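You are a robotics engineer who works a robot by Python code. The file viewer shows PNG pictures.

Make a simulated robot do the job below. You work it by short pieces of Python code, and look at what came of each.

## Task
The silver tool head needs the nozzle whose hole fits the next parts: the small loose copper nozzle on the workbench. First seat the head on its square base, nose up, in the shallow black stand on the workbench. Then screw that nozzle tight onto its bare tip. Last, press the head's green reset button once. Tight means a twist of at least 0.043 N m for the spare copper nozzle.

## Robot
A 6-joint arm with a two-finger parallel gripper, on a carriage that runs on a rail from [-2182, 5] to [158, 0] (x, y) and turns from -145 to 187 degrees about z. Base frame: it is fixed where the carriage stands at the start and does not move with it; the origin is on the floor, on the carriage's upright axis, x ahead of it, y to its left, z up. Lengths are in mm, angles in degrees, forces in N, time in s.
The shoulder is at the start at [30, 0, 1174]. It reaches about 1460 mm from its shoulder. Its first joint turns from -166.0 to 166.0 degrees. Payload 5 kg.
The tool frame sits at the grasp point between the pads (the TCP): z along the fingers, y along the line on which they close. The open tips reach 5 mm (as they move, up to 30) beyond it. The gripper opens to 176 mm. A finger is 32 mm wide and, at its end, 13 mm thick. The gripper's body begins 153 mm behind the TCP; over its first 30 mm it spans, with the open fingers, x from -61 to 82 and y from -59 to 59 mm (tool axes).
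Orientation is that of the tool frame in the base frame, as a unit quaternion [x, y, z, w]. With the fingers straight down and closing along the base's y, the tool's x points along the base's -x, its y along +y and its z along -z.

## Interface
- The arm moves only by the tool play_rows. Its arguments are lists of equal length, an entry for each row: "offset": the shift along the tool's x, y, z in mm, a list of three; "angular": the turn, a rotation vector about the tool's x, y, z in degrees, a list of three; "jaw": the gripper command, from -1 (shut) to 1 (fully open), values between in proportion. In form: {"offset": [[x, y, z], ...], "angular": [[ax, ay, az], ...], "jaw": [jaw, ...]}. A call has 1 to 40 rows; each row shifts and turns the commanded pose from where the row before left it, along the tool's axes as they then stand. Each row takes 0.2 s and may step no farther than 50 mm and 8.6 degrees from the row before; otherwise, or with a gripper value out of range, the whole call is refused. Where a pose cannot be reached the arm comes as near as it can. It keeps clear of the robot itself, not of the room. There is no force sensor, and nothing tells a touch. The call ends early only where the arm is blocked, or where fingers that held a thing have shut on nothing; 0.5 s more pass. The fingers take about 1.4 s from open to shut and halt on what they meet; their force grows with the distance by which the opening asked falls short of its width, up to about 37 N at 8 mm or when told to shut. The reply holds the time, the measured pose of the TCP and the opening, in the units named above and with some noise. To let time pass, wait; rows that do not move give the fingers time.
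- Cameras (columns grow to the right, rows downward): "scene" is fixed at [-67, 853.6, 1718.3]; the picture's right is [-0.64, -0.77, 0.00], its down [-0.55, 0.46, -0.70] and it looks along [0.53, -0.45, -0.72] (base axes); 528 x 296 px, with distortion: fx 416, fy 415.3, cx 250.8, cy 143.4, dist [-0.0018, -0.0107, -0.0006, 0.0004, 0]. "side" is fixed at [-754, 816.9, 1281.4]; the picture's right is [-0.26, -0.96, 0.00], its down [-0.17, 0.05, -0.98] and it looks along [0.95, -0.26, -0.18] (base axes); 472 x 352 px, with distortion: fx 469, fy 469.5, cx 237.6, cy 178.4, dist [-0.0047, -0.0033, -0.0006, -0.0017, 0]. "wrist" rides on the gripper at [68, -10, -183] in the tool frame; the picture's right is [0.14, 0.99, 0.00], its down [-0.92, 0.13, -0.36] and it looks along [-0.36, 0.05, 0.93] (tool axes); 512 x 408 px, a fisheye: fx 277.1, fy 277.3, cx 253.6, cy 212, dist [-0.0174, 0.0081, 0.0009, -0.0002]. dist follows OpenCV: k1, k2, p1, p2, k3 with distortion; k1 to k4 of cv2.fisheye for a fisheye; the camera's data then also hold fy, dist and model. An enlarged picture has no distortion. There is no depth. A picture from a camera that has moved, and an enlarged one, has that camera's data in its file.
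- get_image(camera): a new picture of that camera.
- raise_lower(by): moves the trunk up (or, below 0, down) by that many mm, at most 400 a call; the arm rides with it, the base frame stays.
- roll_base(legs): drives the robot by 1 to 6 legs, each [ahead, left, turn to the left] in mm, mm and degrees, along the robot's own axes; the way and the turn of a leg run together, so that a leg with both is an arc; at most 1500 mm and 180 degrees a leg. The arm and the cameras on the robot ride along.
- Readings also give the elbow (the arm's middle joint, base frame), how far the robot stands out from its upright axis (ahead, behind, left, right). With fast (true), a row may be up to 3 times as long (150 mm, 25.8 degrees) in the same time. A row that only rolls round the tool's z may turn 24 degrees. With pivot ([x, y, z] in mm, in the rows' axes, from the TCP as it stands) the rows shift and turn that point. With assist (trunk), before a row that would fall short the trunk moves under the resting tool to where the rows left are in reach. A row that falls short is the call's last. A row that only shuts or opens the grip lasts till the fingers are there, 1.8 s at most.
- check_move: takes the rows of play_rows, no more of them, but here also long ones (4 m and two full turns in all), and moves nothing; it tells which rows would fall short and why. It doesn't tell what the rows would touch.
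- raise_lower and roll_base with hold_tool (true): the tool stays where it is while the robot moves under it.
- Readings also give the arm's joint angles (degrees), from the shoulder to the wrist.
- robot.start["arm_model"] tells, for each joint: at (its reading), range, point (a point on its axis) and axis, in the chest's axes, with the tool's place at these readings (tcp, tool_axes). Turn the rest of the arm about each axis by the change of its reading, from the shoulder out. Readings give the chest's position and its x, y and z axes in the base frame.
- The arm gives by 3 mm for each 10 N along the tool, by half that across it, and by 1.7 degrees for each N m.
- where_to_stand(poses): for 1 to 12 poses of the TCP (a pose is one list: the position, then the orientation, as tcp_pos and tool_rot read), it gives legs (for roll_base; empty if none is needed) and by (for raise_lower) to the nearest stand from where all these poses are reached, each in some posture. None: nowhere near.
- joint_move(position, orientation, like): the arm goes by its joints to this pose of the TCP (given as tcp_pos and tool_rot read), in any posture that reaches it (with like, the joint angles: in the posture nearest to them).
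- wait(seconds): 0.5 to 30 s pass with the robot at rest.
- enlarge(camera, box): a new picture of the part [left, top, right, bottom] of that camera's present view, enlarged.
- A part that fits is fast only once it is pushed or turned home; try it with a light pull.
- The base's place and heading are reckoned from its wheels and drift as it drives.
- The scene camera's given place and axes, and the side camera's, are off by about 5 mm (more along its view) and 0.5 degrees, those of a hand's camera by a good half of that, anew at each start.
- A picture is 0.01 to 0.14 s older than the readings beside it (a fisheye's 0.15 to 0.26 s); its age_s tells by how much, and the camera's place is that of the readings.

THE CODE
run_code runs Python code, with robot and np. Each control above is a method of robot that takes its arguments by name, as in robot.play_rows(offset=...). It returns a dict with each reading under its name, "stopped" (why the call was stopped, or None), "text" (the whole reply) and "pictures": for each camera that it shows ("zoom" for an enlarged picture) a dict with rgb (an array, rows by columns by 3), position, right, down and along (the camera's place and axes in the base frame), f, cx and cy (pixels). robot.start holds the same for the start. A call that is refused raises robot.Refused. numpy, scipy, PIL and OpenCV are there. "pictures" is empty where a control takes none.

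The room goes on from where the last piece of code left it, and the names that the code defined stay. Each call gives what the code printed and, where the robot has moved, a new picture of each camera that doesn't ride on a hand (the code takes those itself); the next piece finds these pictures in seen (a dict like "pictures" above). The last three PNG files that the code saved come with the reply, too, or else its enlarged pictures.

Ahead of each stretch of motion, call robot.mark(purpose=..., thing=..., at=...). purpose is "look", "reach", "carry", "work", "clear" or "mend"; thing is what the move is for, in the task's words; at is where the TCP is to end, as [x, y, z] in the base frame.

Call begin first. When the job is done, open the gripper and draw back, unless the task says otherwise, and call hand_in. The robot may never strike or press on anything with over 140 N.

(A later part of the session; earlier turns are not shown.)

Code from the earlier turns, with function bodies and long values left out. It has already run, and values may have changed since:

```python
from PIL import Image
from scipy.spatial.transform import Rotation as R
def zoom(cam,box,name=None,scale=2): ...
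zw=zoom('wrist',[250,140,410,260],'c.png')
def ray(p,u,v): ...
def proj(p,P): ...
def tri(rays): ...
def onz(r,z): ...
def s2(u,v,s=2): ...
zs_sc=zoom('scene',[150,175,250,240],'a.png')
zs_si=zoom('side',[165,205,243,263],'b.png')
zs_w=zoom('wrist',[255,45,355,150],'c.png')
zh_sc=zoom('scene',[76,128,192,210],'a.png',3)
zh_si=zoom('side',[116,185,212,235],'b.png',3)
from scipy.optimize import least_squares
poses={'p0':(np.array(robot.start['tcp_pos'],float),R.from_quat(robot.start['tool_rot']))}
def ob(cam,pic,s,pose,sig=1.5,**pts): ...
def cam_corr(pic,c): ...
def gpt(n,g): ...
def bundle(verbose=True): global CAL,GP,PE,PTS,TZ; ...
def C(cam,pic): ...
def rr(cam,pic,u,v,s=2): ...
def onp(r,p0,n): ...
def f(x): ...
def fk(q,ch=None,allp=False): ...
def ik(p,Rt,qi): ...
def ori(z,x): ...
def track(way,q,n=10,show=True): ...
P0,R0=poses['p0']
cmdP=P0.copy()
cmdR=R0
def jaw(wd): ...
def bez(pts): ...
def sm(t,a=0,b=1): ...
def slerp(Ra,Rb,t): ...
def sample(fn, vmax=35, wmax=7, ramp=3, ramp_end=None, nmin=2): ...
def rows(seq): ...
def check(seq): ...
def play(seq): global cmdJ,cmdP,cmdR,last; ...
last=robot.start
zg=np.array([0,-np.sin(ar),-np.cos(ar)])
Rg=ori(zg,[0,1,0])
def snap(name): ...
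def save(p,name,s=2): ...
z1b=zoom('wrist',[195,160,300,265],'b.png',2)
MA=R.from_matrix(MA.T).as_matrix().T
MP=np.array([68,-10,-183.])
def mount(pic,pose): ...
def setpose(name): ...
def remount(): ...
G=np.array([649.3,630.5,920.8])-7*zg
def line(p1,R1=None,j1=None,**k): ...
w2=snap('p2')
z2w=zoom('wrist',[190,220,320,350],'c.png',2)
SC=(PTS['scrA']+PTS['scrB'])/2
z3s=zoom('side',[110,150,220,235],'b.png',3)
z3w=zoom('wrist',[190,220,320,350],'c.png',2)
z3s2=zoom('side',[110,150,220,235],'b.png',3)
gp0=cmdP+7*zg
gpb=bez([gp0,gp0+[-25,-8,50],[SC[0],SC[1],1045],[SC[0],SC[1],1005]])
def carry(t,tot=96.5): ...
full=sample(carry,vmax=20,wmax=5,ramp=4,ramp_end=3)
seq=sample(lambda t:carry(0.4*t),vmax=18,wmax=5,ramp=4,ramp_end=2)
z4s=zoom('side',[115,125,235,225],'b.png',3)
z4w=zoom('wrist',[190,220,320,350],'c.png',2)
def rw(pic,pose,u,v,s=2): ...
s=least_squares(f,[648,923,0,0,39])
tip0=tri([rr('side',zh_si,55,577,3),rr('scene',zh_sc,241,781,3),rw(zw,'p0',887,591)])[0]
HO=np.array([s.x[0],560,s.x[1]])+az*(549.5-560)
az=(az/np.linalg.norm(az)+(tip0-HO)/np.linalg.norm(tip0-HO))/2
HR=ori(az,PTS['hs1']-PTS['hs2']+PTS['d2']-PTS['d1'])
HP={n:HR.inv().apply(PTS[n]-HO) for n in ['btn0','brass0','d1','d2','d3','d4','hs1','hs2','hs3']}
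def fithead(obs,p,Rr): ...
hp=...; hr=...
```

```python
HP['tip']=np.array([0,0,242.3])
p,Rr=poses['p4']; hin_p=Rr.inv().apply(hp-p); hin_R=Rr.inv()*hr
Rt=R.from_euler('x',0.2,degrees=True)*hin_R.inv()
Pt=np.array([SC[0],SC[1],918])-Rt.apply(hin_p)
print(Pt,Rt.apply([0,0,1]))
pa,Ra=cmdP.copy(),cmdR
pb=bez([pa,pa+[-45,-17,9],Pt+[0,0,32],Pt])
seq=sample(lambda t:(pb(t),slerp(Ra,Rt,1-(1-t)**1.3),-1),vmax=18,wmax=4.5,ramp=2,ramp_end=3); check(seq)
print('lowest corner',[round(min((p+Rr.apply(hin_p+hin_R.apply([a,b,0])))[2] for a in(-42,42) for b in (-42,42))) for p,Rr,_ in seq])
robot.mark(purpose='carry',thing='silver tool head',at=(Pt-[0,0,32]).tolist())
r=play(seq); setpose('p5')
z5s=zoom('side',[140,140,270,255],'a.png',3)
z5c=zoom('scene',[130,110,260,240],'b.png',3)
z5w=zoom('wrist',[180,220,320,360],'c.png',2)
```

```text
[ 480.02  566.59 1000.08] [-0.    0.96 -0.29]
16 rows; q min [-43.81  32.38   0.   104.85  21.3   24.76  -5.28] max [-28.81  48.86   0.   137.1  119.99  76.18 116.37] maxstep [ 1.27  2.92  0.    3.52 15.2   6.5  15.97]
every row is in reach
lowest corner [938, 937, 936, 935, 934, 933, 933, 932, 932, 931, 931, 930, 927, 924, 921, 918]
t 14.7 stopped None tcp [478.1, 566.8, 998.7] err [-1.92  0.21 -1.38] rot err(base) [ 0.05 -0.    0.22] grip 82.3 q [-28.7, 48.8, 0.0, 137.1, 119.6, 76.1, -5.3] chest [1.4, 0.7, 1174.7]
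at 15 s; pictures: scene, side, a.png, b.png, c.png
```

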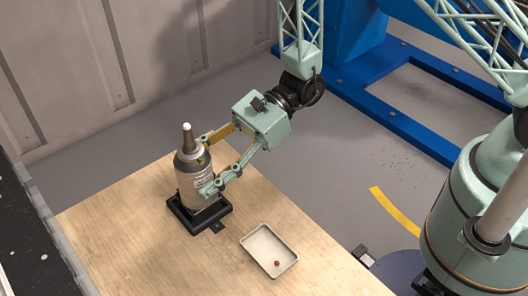

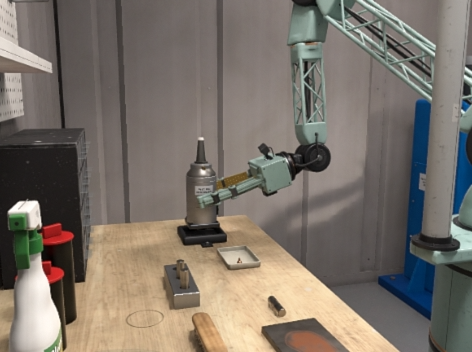

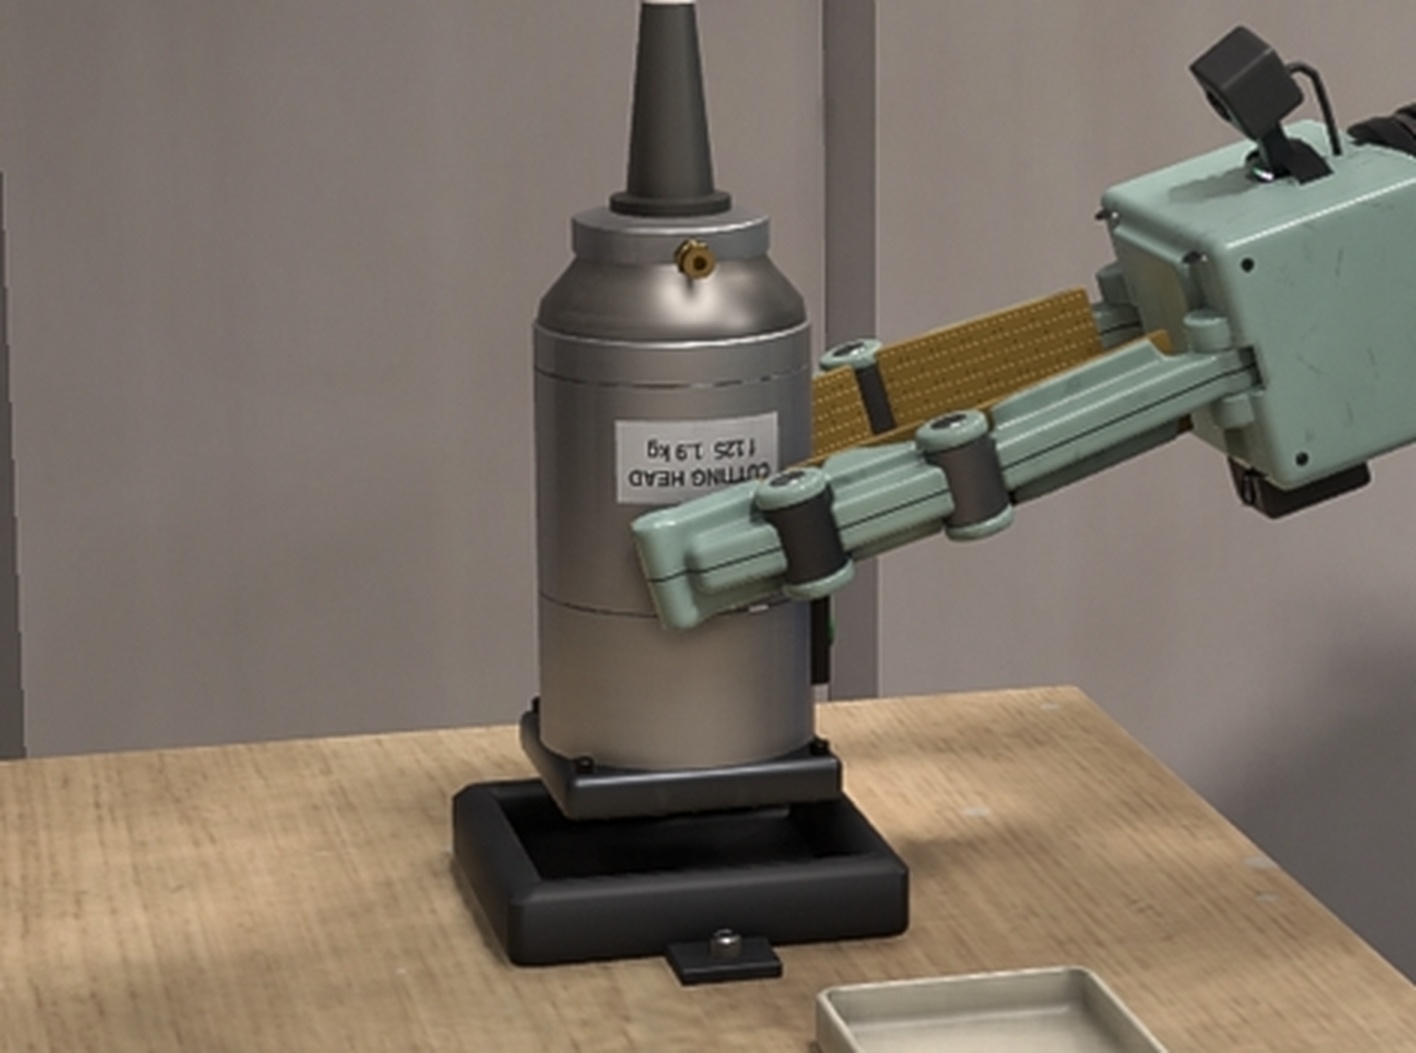

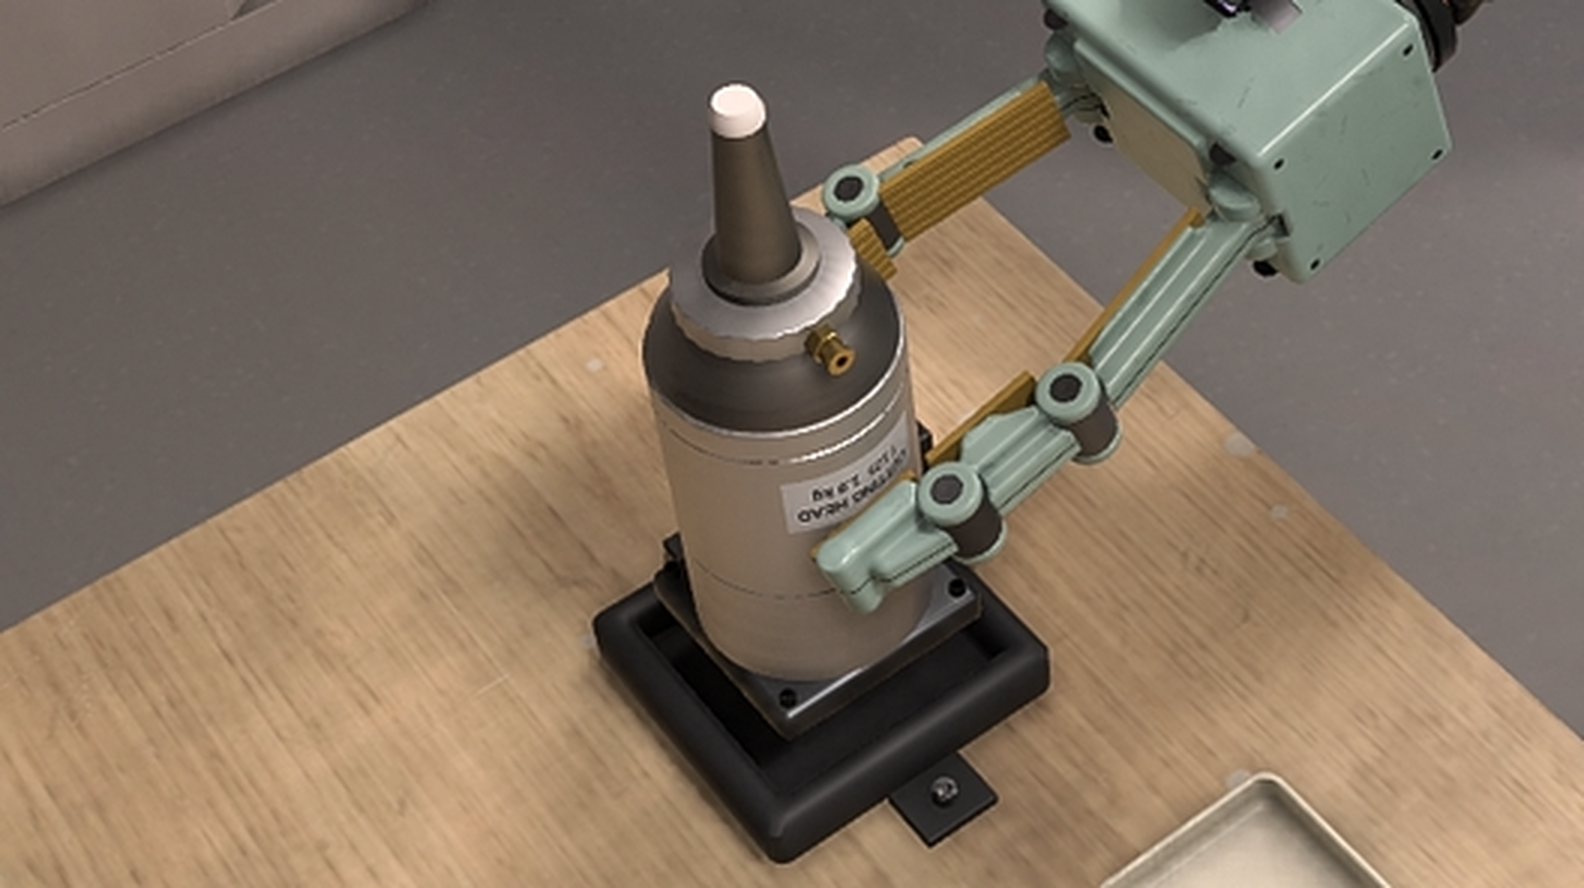

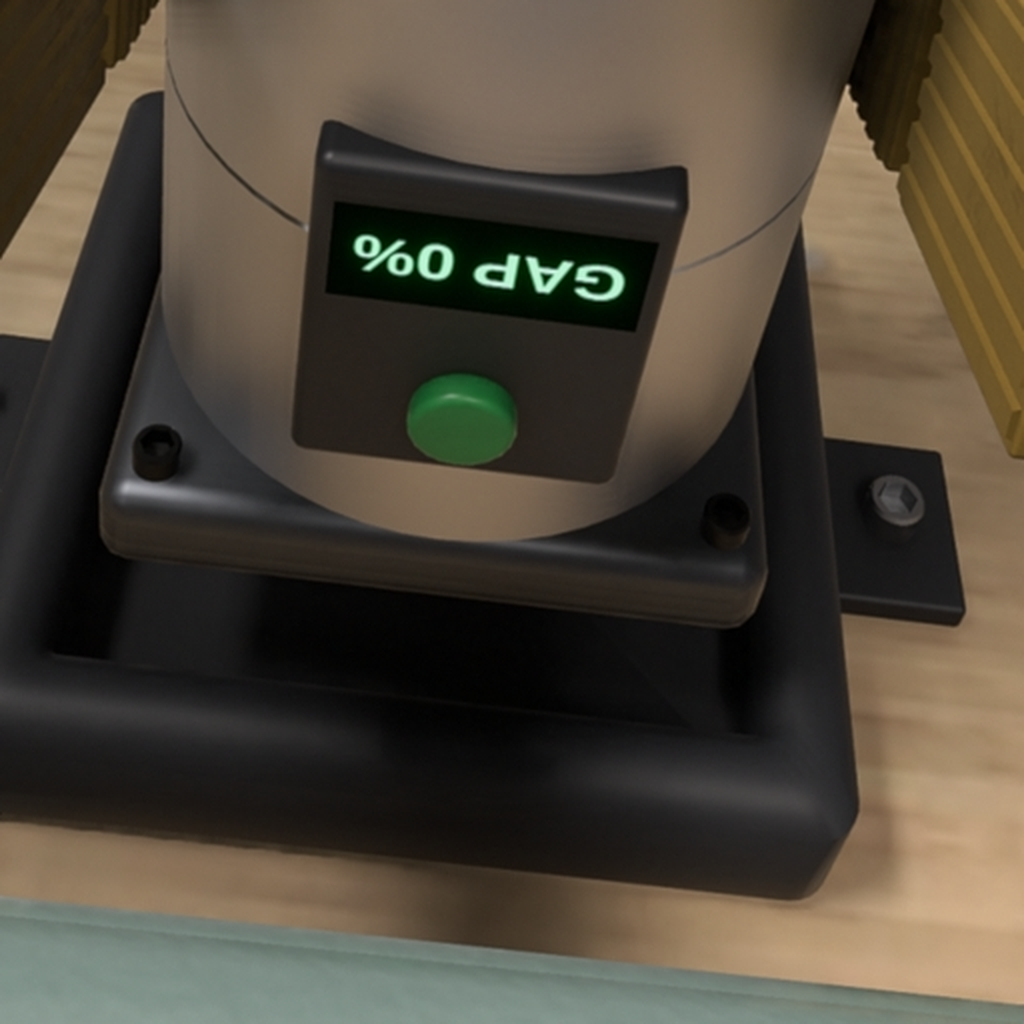

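```python
obs=[('tip',rr('scene',z5c,735,103,3),.5),('brass0',rr('scene',z5c,840,361,3),.5),('hs2',rr('scene',z5c,956,586,3),.6),('hs3',rr('scene',z5c,786,695,3),.6),
     ('brass0',rr('side',z5s,699,262,3),.5),('hs2',rr('side',z5s,821,741,3),.6),('hs3',rr('side',z5s,585,760,3),.6)]
hp,hr=fithead(obs,np.array([480,577,918.]),R.identity()); print('fixed cams',hp,hr.as_euler('xyz',degrees=True))
obw=[(n,rw(z5w,'p5',*uv),0.3) for n,uv in dict(d1=(334,202),d2=(659,242),d3=(636,332),d4=(326,292),btn0=(461,430),hs2=(158,442),hs1=(728,511)).items()]
hp2,hr2=fithead(obw,np.array([480,577,918.]),R.identity()); print('wrist',hp2,hr2.as_euler('xyz',degrees=True))
print('scrB by wrist',onz(rw(z5w,'p5',898,499),PTS['scrB'][2]),PTS['scrB'],SC)
print('floor',tri([rr('scene',zs_sc,563,103),rr('side',zs_si,590,291),rw(zs_w,'p0',210,776)]))
# floor from the diagonal shading line
def plane(r1,r2): n=np.cross(r1[1],r2[1]); n/=np.linalg.norm(n); return r1[0],n
pl=plane(rw(zs_w,'p0',215,772),rw(zs_w,'p0',600,480))
print(onp(rr('scene',zs_sc,555,140),*pl),onp(rr('scene',zs_sc,497,380),*pl))
print('inner wall',[onz(rw(zs_w,'p0',*p),888) for p in [(210,776),(598,836),(700,400),(283,340)]])
```

```text
res [0.86 0.76 1.66 0.58 0.65 0.32 1.44]
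fixed cams [479.23 575.92 917.5 ] [-0.15 -0.16  0.55]
res [0.32 0.7  0.11 0.12 0.54 0.35 0.16]
wrist [478.98 577.23 918.39] [ 0.36 -0.11  0.06]
scrB by wrist [552.45 580.06 890.11] [553.61 577.47 890.11] [479.71 577.5  890.12]
floor (array([524.62, 532.76, 887.55]), [0.99, 0.92, 0.51])
[517.18 541.29 883.54] [459.25 599.89 886.72]
inner wall [array([525.11, 532.85, 888.  ]), array([524.96, 623.23, 888.  ]), array([435.1 , 623.34, 888.  ]), array([436.98, 533.07, 888.  ])]
at 15 s; pictures: none, as the robot has not moved
```

```python
pa=cmdP.copy(); Pe=pa+[0.2,1.9,-33]
pb=bez([pa,pa+[0.2,1.9,-6],pa+[0.2,1.9,-15],Pe])
robot.mark(purpose='carry',thing='silver tool head',at=Pe.tolist())
r=play(sample(lambda t:(pb(t),cmdR,-1),vmax=8,ramp=1,ramp_end=4)); setpose('p6')
z6s=zoom('side',[140,140,270,255],'a.png',3)
z6c=zoom('scene',[130,110,260,240],'b.png',3)
z6w=zoom('wrist',[180,220,320,360],'c.png',2)
```

```text
t 16.3 stopped None tcp [479.0, 566.3, 970.3] err [-1.22 -2.19  3.22] rot err(base) [ 0.12 -0.23 -0.15] grip 82.3 q [-28.7, 52.2, 0.0, 136.5, 120.3, 77.7, -7.9] chest [1.1, 0.5, 1174.8]
at 16 s; pictures: scene, side, a.png, b.png, c.png
```

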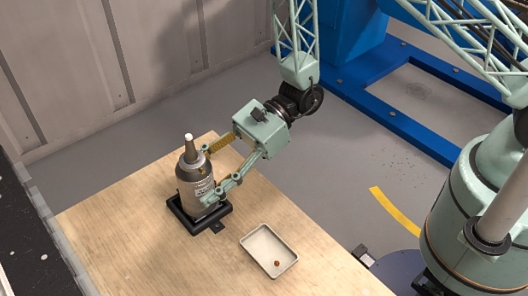

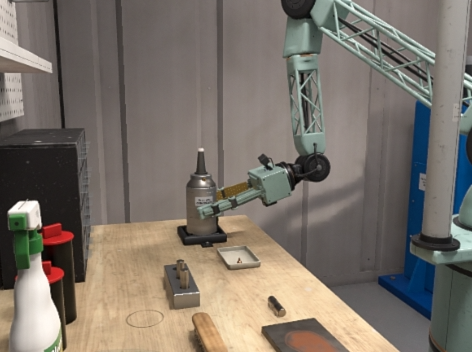

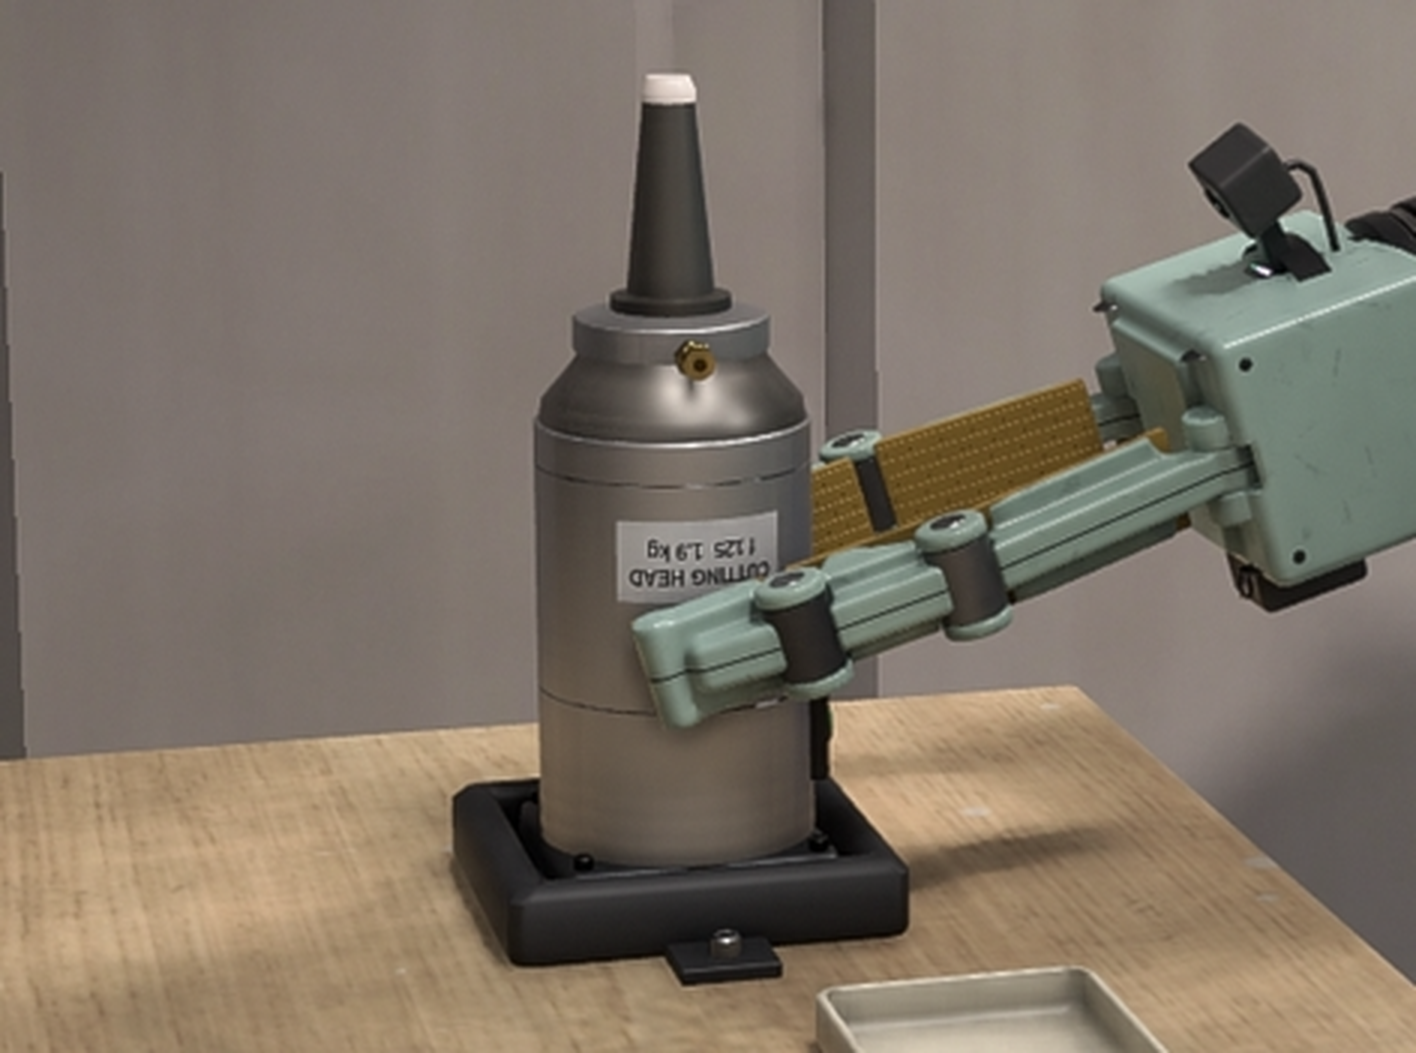

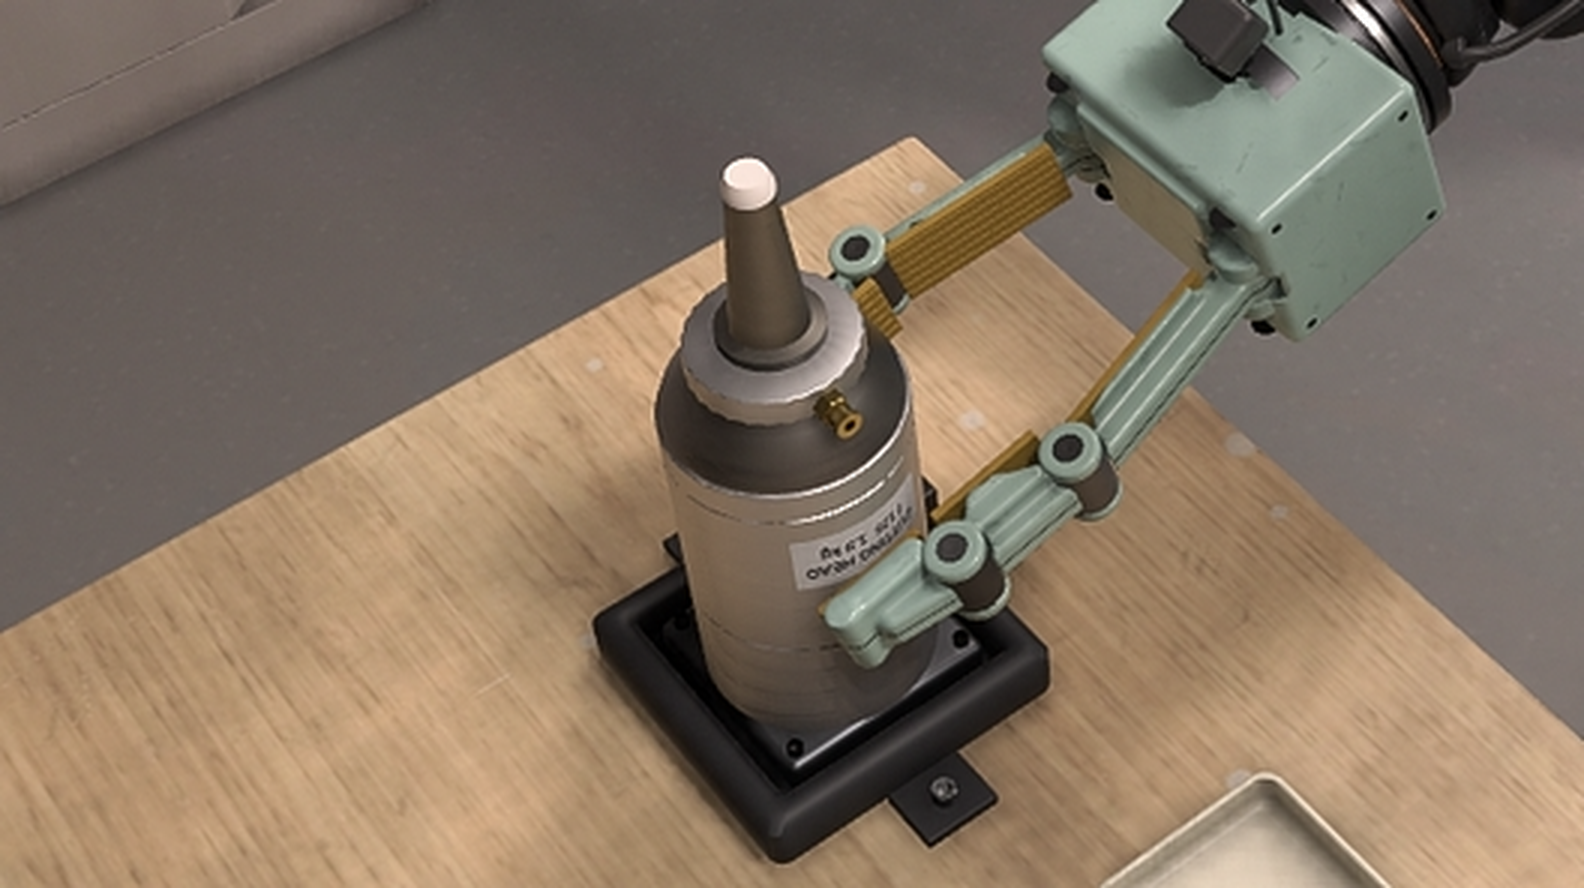

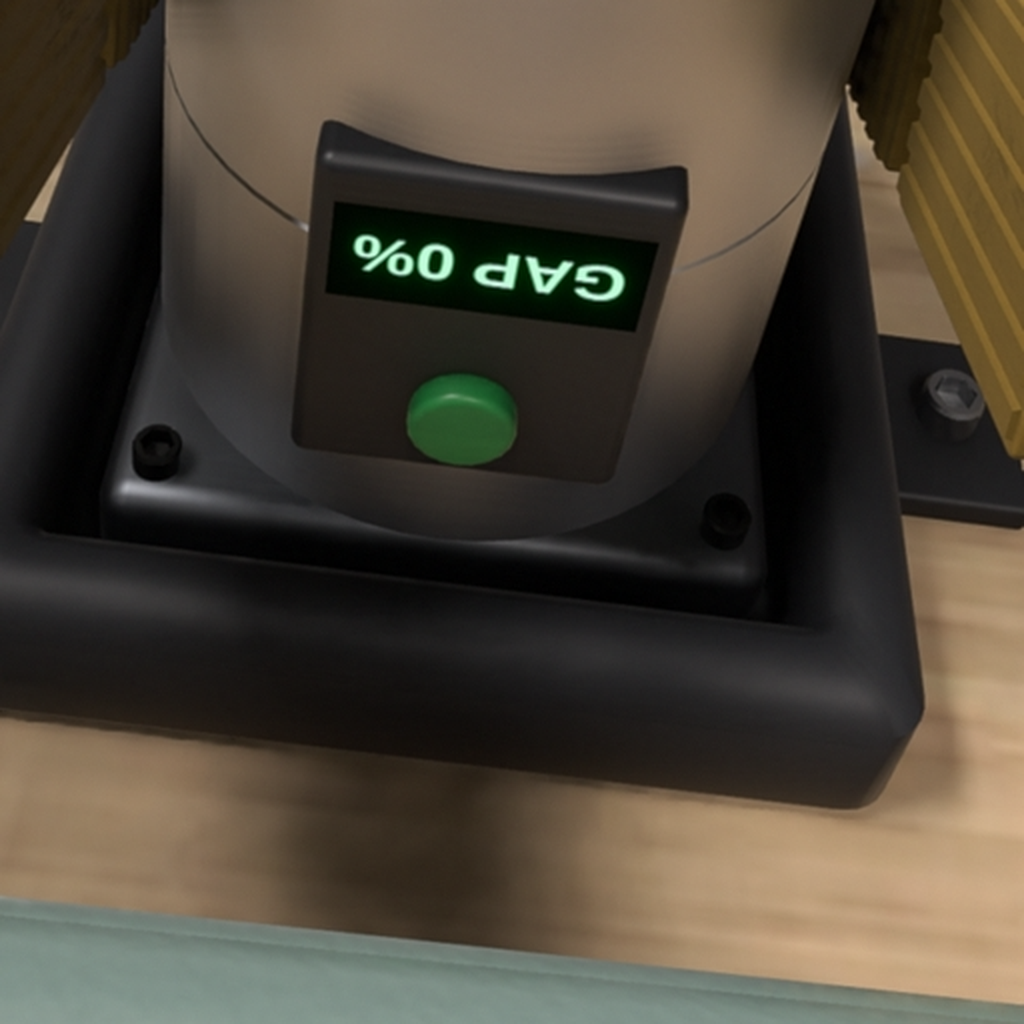

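```python
obs=[('tip',rr('scene',z6c,745,176,3),.5),('brass0',rr('scene',z6c,849,425,3),.5),('hs2',rr('scene',z6c,961,636,3),.6),('hs3',rr('scene',z6c,794,745,3),.6),
     ('tip',rr('side',z6s,668,76,3),.5),('brass0',rr('side',z6s,700,365,3),.5),('hs2',rr('side',z6s,820,837,3),.6),('hs3',rr('side',z6s,584,856,3),.6)]
hp,hr=fithead(obs,np.array([480,577,888.]),R.identity()); print('fixed cams',hp,hr.as_euler('xyz',degrees=True))
print('tip',tri([obs[0][1],obs[4][1]]))
print('brass hover',tri([rr('scene',z5c,840,361,3),rr('side',z5s,699,262,3)]),'now',tri([obs[1][1],obs[5][1]]))
# knuckles at this opening, in the tool frame
p,Rr=np.array(last['tcp_pos']),R.from_quat(last['tool_rot'])
for a,b in (((1070,448),(947,523)),((950,545),(787,581)),((856,247),(848,441))):
    P=tri([rr('scene',z6c,*a,3),rr('side',z6s,*b,3)]); print(P,Rr.inv().apply(P[0]-p))
for uv in ((267,425),(740,485),(327,370),(678,417)):
    o,d=ray(cam_corr(dict(w2,position=MP,right=MA[0],down=MA[1],along=MA[2]),CAL['wrist']),*s2(*uv)); print(onp((o,d),[17.43,0,0],[1,0,0]))
im=np.clip((z6c['rgb']/255.)**0.5*255,0,255).astype(np.uint8); Image.fromarray(im[170:296,190:360]).resize((1190,882),Image.LANCZOS).save('a.png')
```

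```text
res [0.9  0.41 0.96 0.6  0.31 0.12 0.36 1.1 ]
fixed cams [479.93 576.24 887.78] [-0.11 -0.26  0.69]
tip (array([ 478.65,  576.83, 1129.95]), [0.26, 0.26])
brass hover (array([ 438.93,  576.07, 1080.97]), [0.04, 0.04]) now (array([ 439.29,  576.  , 1050.86]), [0.04, 0.04])
(array([ 419.76,  507.19, 1004.52]), [0.47, 0.47]) [ 16.07 -59.23 -66.39]
(array([422.93, 554.5 , 989.37]), [0.08, 0.08]) [ 15.07 -56.03 -16.73]
(array([ 540.17,  508.  , 1004.75]), [0.24, 0.24]) [ 16.15  61.19 -65.75]
[ 17.43 -59.28 -67.97]
[ 17.43  59.04 -66.04]
[ 17.43 -59.05 -19.63]
[ 17.43  55.94 -17.69]
at 16 s; pictures: a.png
```

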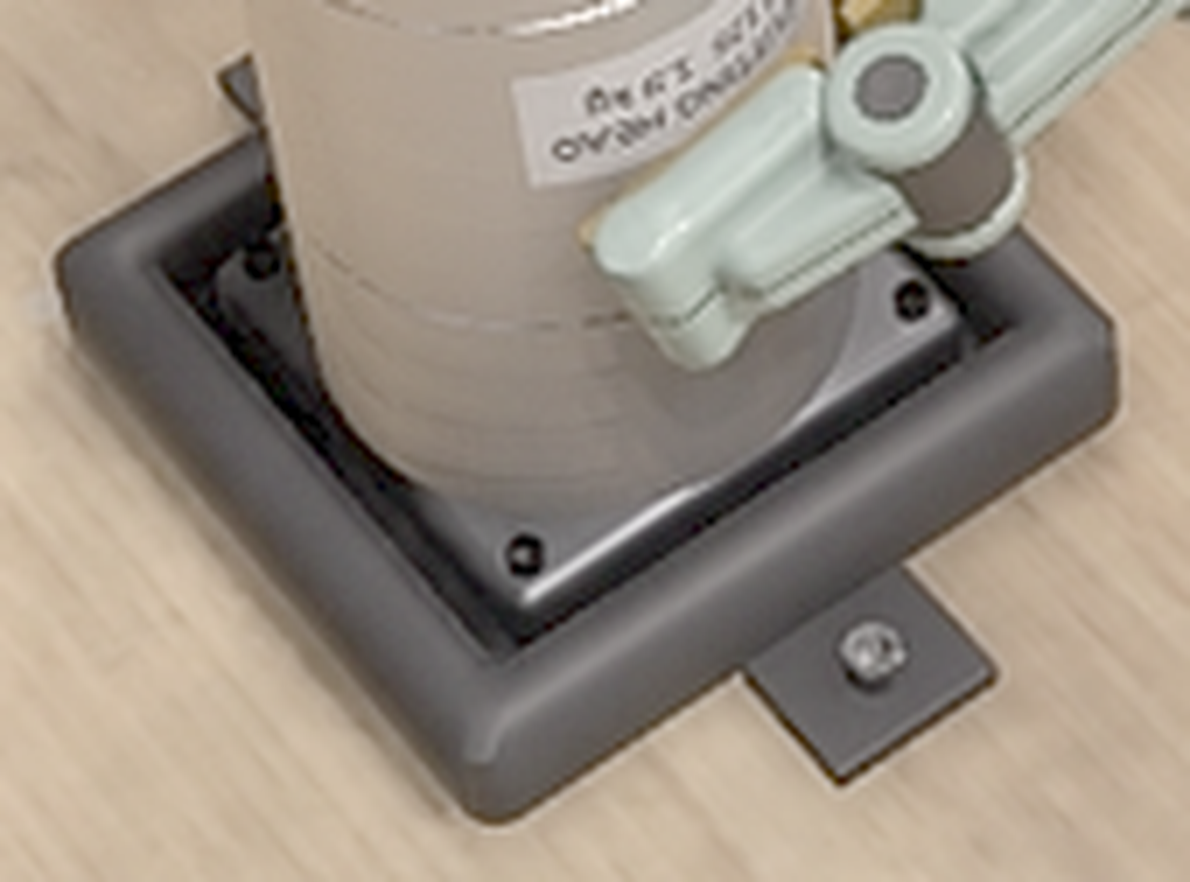

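```python
HEAD_P,HEAD_R=hp.copy(),hr
def Rdown(psi): return R0*R.from_euler('z',psi,degrees=True)
def tipz(wd): return -155.5+np.sqrt(90.1**2-(wd/2+18.9-45)**2)+94.9
def gripper_pts(wd):
    tz=tipz(wd); P=[]
    for s in(-1,1):
        for x in(-17,0,17):
            for z,ys in ((tz,(0,13)),(tz-20,(0,20)),(tz-45,(0,28)),(tz-70,(0,25)),(tz-95,(0,30))):
                for y in ys: P.append([x,s*(wd/2+y),z])
    for x in(-61,0,82):
        for y in(-59,0,59):
            for z in(-153,-200,-240): P.append([x,y,z])
    return np.array(P)
def head_clear(p,Rr,j):
    W=p+Rr.apply(gripper_pts(max((j+1)*88,0))); h=W[:,2]-HEAD_P[2]
    rad=np.interp(h,[0,80,81,139,160,172,173,242],[48,48,41,41,42,42,17,8])
    d=np.linalg.norm(W[:,:2]-HEAD_P[:2],axis=1)-rad
    return np.where(h>242,np.hypot(np.maximum(d,0),h-242),d).min(),W[:,2].min()
N=PTS['noz']; NH=np.array([N[0],N[1],N[2]+tipz(24)+14])
pa,Ra=cmdP.copy(),cmdR; za=Ra.apply([0,0,1])
PB=pa-za*85
seqA=[(pa,Ra,jaw(112))]+sample(lambda t:(pa+(PB-pa)*t,Ra,jaw(112)),vmax=28,ramp=2,ramp_end=0)
pb=bez([PB,PB-za*45,NH+[60,-60,90],NH+[0,0,70],NH])
seqB=sample(lambda t:(pb(t),slerp(Ra,Rdown(0),1-(1-min(t/0.85,1))**1.5),jaw(112+(24-112)*sm(t,0.05,0.6))),vmax=32,wmax=8,ramp=0,ramp_end=3)
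check(seqA+seqB)
for s_ in seqA+seqB: print(s_[0],np.round(head_clear(*s_)))
```

```text
23 rows; q min [-67.96  25.18   0.   128.8    0.01  19.06 -10.36] max [-19.91  52.5    0.   140.83 120.7   77.66  67.96] maxstep [ 5.74  3.03  0.    1.96 14.53  6.51 13.66]
would fall short: row 17, 18, 19, 20, 21, 22, 23 (row 17: the arm would meet the robot's body; short by 9.0 mm and 3.0 degrees; the last pose is in reach with the trunk moved by 50.0 mm; with assist the robot looks for a place from which the rows are in reach)
[480.22 568.49 967.08] [  8. 944.]
[480.25 561.7  969.12] [  8. 946.]
[480.31 548.14 973.2 ] [  8. 950.]
[480.4  527.79 979.32] [ 15. 956.]
[480.49 507.44 985.43] [ 27. 962.]
[480.58 487.09 991.55] [ 42. 968.]
[478.95 480.78 993.78] [ 39. 965.]
[474.14 475.74 996.24] [ 33. 962.]
[466.37 471.99 998.86] [ 24. 960.]
[ 455.88  469.55 1001.53] [ 15. 960.]
[ 442.9   468.44 1004.16] [  9. 960.]
[ 427.68  468.68 1006.63] [ 16. 961.]
[ 410.48  470.28 1008.79] [ 30. 964.]
[ 391.59  473.28 1010.47] [ 42. 967.]
[ 371.3   477.68 1011.45] [ 54. 970.]
[ 349.93  483.52 1011.42] [ 71. 972.]
[ 327.81  490.85 1009.94] [ 91. 974.]
[ 305.28  499.75 1006.27] [ 95. 973.]
[282.6  510.44 998.87] [116. 968.]
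[260.38 523.32 983.1 ] [148. 954.]
[249.62 531.08 963.8 ] [160. 935.]
[246.78 533.52 948.57] [161. 920.]
[246.47 533.82 940.71] [161. 912.]
at 16 s; pictures: scene, side
```

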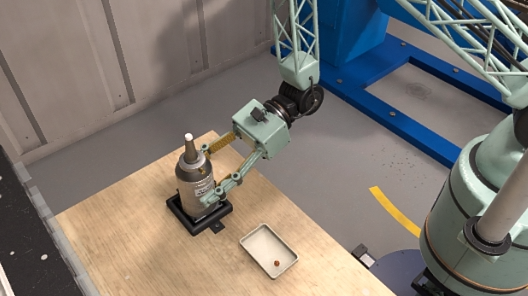

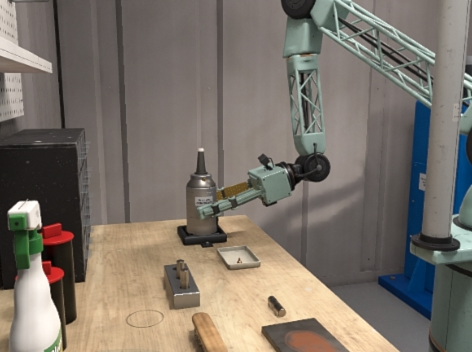

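```python
def pq(p,Rr): return [float(x) for x in p]+[float(x) for x in Rr.as_quat()]
TIP=np.array([478.8,576.7,1130.0])
PN=np.array([N[0],N[1],910]); PTt=TIP+[0,0,28]
for nm,ps in dict(noz0=[pq(PN,Rdown(0)),pq(NH,Rdown(0))],noz180=[pq(PN,Rdown(180))],tip=[pq(PTt,Rdown(a)) for a in (-210,-120,0,100)],btn=[pq([480,500,935],cmdR)]).items():
    print(nm,robot.where_to_stand(poses=ps)['text'])
q=np.array(last['joint angles'])
for i,(p,Rr,_) in enumerate(seqA+seqB):
    q,c=ik(p,Rr,q); a,b,ps=fk(q,allp=True); print(i+1,q,'elbow',ps[3],'wrist',ps[5])
za1=zoom('side',[280,0,472,352],'a.png',3); za2=zoom('scene',[330,0,528,296],'b.png',3)
```

```text
noz0 legs: []
by: 100.0
noz180 legs: []
by: 100.0
tip legs: []
by: 100.0
btn legs: []
by: 0.0
1 [-28.98  52.5    0.   136.19 120.7   77.6   -7.72] elbow [ 504.97  262.58 1534.81] wrist [ 481.63  249.61 1063.01]
2 [-28.32  52.3    0.   136.63 120.1   77.63  -7.98] elbow [ 506.86  256.44 1536.74] wrist [ 481.66  242.82 1065.05]
3 [-26.96  51.89   0.   137.49 118.87  77.66  -8.49] elbow [ 510.49  243.93 1540.58] wrist [ 481.72  229.26 1069.13]
4 [-24.87  51.27   0.   138.69 116.96  77.63  -9.19] elbow [ 515.5   224.57 1546.34] wrist [ 481.81  208.91 1075.25]
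5 [-22.71  50.65   0.   139.81 114.96  77.5   -9.82] elbow [ 519.91  204.5  1552.12] wrist [ 481.9   188.56 1081.37]
6 [-20.47  50.02   0.   140.83 112.88  77.28 -10.36] elbow [ 523.61  183.78 1557.94] wrist [ 482.    168.21 1087.49]
7 [-19.91  46.99   0.   138.87 107.61  70.77 -10.  ] elbow [ 505.65  171.8  1585.26] wrist [ 502.55  170.64 1112.72]
8 [-20.12  44.1    0.   137.19 102.47  64.92  -9.31] elbow [ 485.01  166.18 1610.23] wrist [ 517.28  177.96 1138.92]
9 [-21.01  41.33   0.   135.81  97.42  59.57  -8.34] elbow [ 462.18  165.48 1633.14] wrist [ 526.02  189.96 1165.57]
10 [-22.53  38.66   0.   134.73  92.41  54.57  -7.08] elbow [ 437.44  168.54 1654.21] wrist [ 528.71  206.36 1192.1 ]
11 [-24.66  36.09   0.   133.93  87.39  49.79  -5.47] elbow [ 410.98  174.38 1673.48] wrist [ 525.33  226.83 1217.98]
12 [-27.36  33.65   0.   133.36  82.22  45.18  -3.34] elbow [ 383.08  182.24 1690.89] wrist [ 515.95  250.97 1242.64]
13 [-30.65  31.37   0.   132.96  76.7   40.67  -0.49] elbow [ 354.12  191.52 1706.29] wrist [ 500.73  278.36 1265.52]
14 [-34.49  29.31   0.   132.66  70.5   36.31   3.43] elbow [ 324.62  201.88 1719.45] wrist [ 479.9   308.53 1286.06]
15 [-38.87  27.56   0.   132.37  63.17  32.19   8.87] elbow [ 295.24  213.22 1730.11] wrist [ 453.8   341.   1303.68]
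16 [-43.73  26.21   0.   132.03  54.15  28.49  16.36] elbow [ 266.65  225.82 1737.97] wrist [ 422.86  375.25 1317.76]
17 [-49.01  25.37   0.   131.54  42.92  25.53  26.36] elbow [ 239.44  240.36 1742.7 ] wrist [ 387.58  410.81 1327.6 ]
18 [-54.58  25.18   0.   130.84  29.5   23.66  38.76] elbow [ 213.95  257.96 1743.78] wrist [ 348.56  447.23 1332.24]
19 [-60.32  25.81   0.   129.9   14.97  23.1   52.42] elbow [ 190.28  280.47 1740.25] wrist [ 306.37  484.21 1329.98]
20 [-65.85  27.67   0.   128.82   1.88  23.25  64.88] elbow [ 169.9   311.16 1729.47] wrist [ 263.55  520.06 1316.07]
21 [-67.57  29.6    0.   128.8    0.01  21.61  67.57] elbow [ 167.55  332.35 1717.62] wrist [ 249.55  531.09 1296.8 ]
22 [-67.92  31.04   0.   129.02   0.01  19.95  67.92] elbow [ 170.56  345.67 1708.44] wrist [ 246.71  533.53 1281.57]
23 [-67.96  31.76   0.   129.18   0.01  19.06  67.96] elbow [ 172.85  352.02 1703.65] wrist [ 246.41  533.82 1273.71]
at 16 s; pictures: scene, side, a.png, b.png
```

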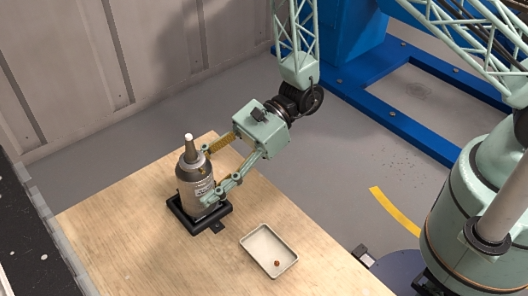

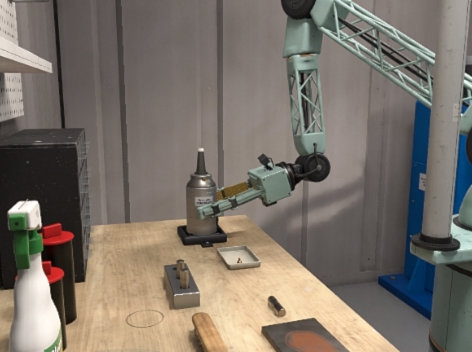

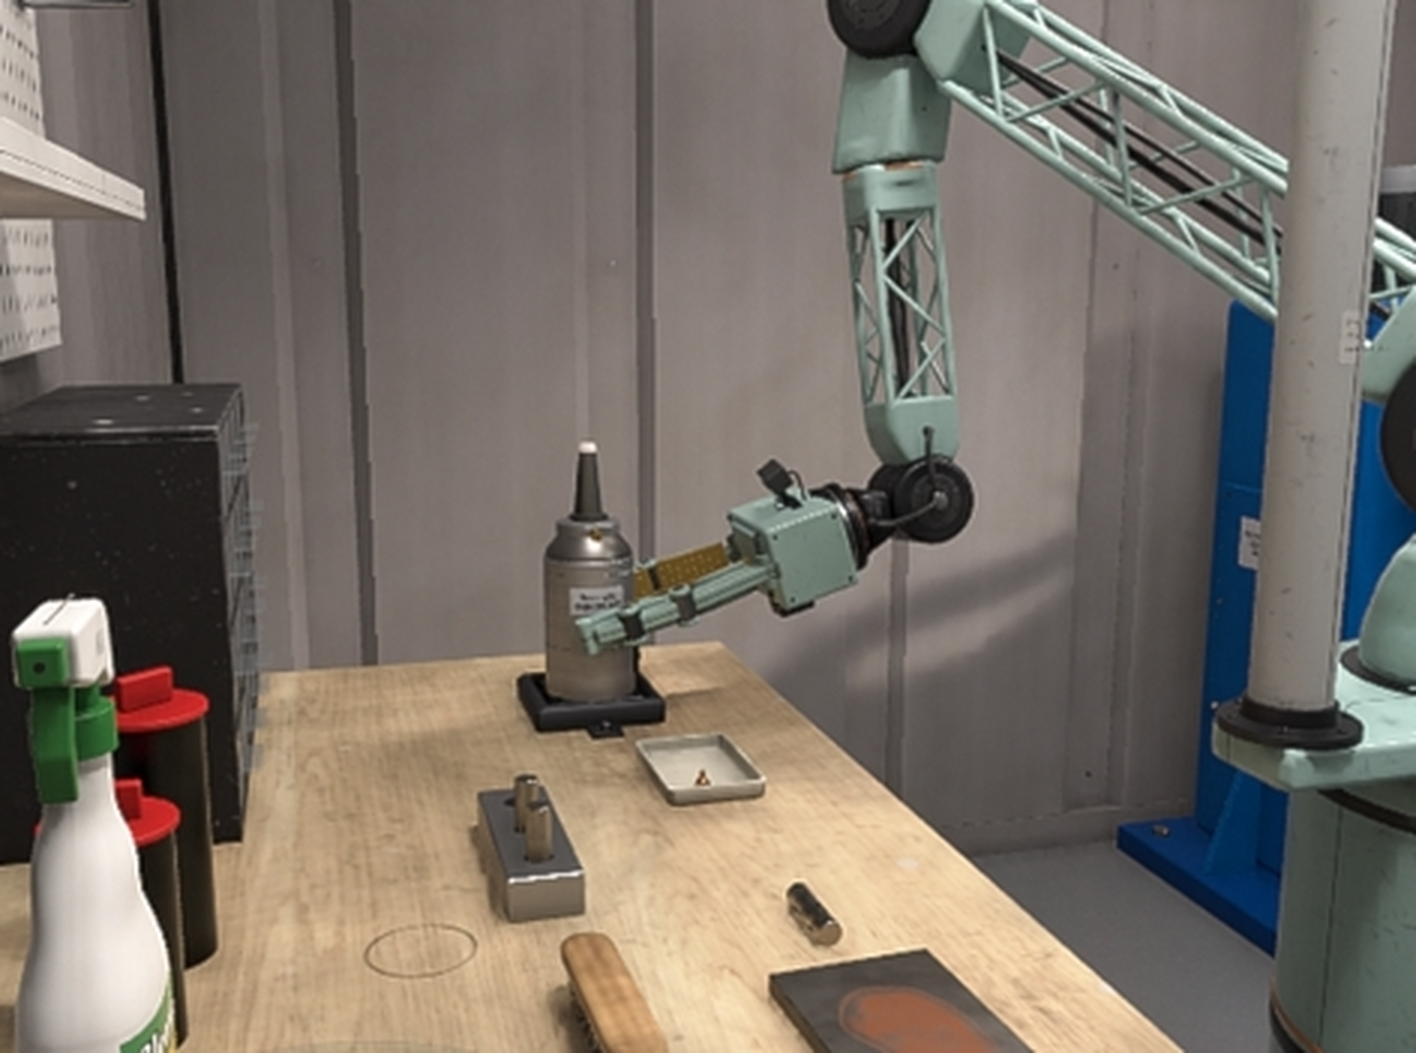

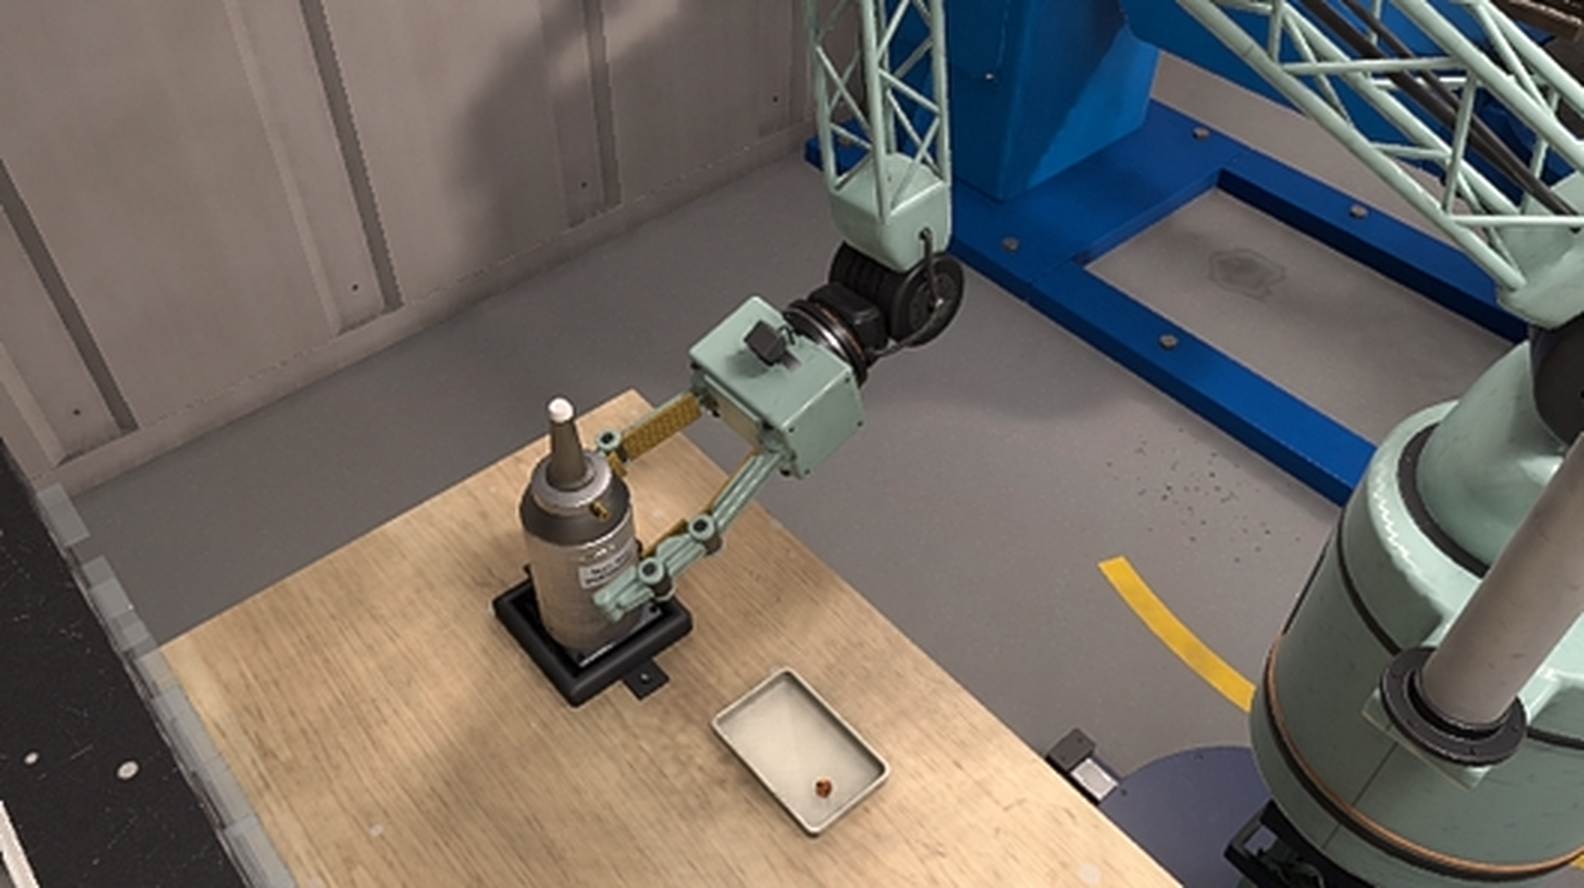

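```python
def sub(seq,k): return seq[k-1::k]+[seq[-1]]
pbc=bez([PN,PN+[0,0,120],PTt+[-60,-10,60],PTt+[0,0,40],PTt])
car=[(pbc(t),Rdown(-210*t),-1) for t in np.linspace(0,1,13)]
for dz in (100,140,180,205):
    sq=[(p-[0,0,dz],Rr,j) for p,Rr,j in sub(seqA+seqB,2)+car+[(PTt+[0,0,40],Rdown(-100),0),(PTt+[0,-90,40],Rdown(0),0)]]
    print(dz,len(sq),robot.check_move(**rows(sq))['text'])
    q=np.array(last['joint angles']); out=[]
    for p,Rr,_ in sq: q,c=ik(p,Rr,q); out.append((round(q[0]),round(q[1]),round(q[3]),round(q[5])))
    print(out)
print(robot.where_to_stand(poses=[pq(p,Rr) for p,Rr,_ in car[:12]])['text'])
```

```text
100 27 would fall short: row 16, 17, 18, 19, 20, 21, 22, 23, 24, 25, 26, 27 (row 16: the arm would meet the robot's body; short by 25.0 mm and 9.0 degrees; the last pose is in reach with the trunk moved by 50.0 mm; with assist the robot looks for a place from which the rows are in reach)
[(-28, 63, 133, 81), (-25, 62, 135, 81), (-20, 61, 138, 80), (-20, 55, 135, 67), (-23, 49, 134, 56), (-27, 44, 134, 45), (-34, 39, 134, 34), (-44, 36, 134, 23), (-55, 35, 133, 14), (-66, 37, 131, 12), (-68, 41, 130, 9), (-68, 41, 130, 8), (-68, 44, 130, 5), (-67, 40, 130, 10), (-66, 36, 128, 15), (-64, 33, 126, 21), (-62, 31, 123, 27), (-60, 29, 119, 32), (-58, 28, 115, 37), (-56, 28, 112, 40), (-55, 28, 109, 42), (-53, 29, 107, 44), (-53, 30, 106, 44), (-52, 31, 105, 44), (-52, 32, 106, 43), (-52, 29, 104, 47), (-47, 25, 113, 43)]
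140 27 would fall short: row 17, 18, 19, 20, 21, 22, 23, 24, 25, 26, 27 (row 17: the arm would meet the robot's body; short by 10.0 mm and 3.0 degrees; another posture of the arm reaches the last pose; with assist the robot looks for a place from which the rows are in reach)
[(-28, 67, 131, 82), (-25, 66, 133, 82), (-20, 66, 136, 81), (-20, 59, 134, 68), (-23, 54, 133, 56), (-27, 48, 133, 45), (-34, 44, 134, 34), (-44, 40, 134, 23), (-55, 39, 134, 12), (-66, 41, 131, 8), (-68, 45, 130, 5), (-68, 45, 130, 5), (-68, 49, 130, 2), (-67, 44, 130, 6), (-66, 40, 129, 11), (-64, 37, 126, 17), (-62, 34, 123, 23), (-60, 32, 120, 28), (-58, 31, 117, 32), (-56, 31, 114, 36), (-55, 31, 111, 38), (-53, 31, 109, 40), (-53, 32, 107, 40), (-52, 33, 107, 40), (-52, 34, 107, 39), (-52, 32, 106, 43), (-47, 27, 115, 38)]
180 27 every row is in reach
[(-28, 71, 129, 83), (-25, 70, 131, 83), (-20, 70, 133, 82), (-20, 64, 132, 69), (-23, 58, 132, 57), (-27, 52, 132, 46), (-34, 48, 134, 34), (-44, 44, 134, 23), (-55, 43, 134, 11), (-66, 45, 131, 4), (-68, 49, 130, 2), (-68, 49, 130, 1), (-68, 53, 129, -1), (-67, 48, 129, 2), (-66, 44, 128, 7), (-64, 40, 127, 13), (-62, 37, 124, 19), (-60, 35, 121, 24), (-58, 34, 118, 28), (-56, 33, 115, 32), (-55, 34, 112, 34), (-53, 34, 110, 36), (-53, 35, 109, 36), (-52, 36, 108, 36), (-52, 37, 108, 35), (-52, 34, 107, 39), (-47, 30, 116, 34)]
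205 27 would fall short: row 10, 13 (row 10: the arm can't take that pose from this posture; short by 6.0 mm and 2.0 degrees; another posture of the arm reaches the last pose; with assist the robot looks for a place from which the rows are in reach)
[(-28, 74, 127, 84), (-25, 73, 129, 83), (-20, 72, 132, 83), (-20, 66, 131, 69), (-23, 60, 131, 57), (-27, 55, 132, 46), (-34, 51, 133, 35), (-44, 47, 134, 23), (-55, 46, 133, 12), (-66, 48, 131, 2), (-68, 51, 129, 0), (-68, 52, 129, -1), (-68, 55, 128, -3), (-67, 51, 129, 0), (-66, 47, 128, 5), (-64, 43, 127, 11), (-62, 40, 124, 16), (-60, 37, 121, 21), (-58, 36, 118, 26), (-56, 35, 115, 29), (-55, 35, 113, 32), (-53, 36, 111, 33), (-53, 36, 109, 34), (-52, 37, 109, 34), (-52, 38, 109, 33), (-52, 36, 108, 37), (-47, 32, 117, 31)]
legs: []
by: 200.0
at 16 s; pictures: scene, side
```

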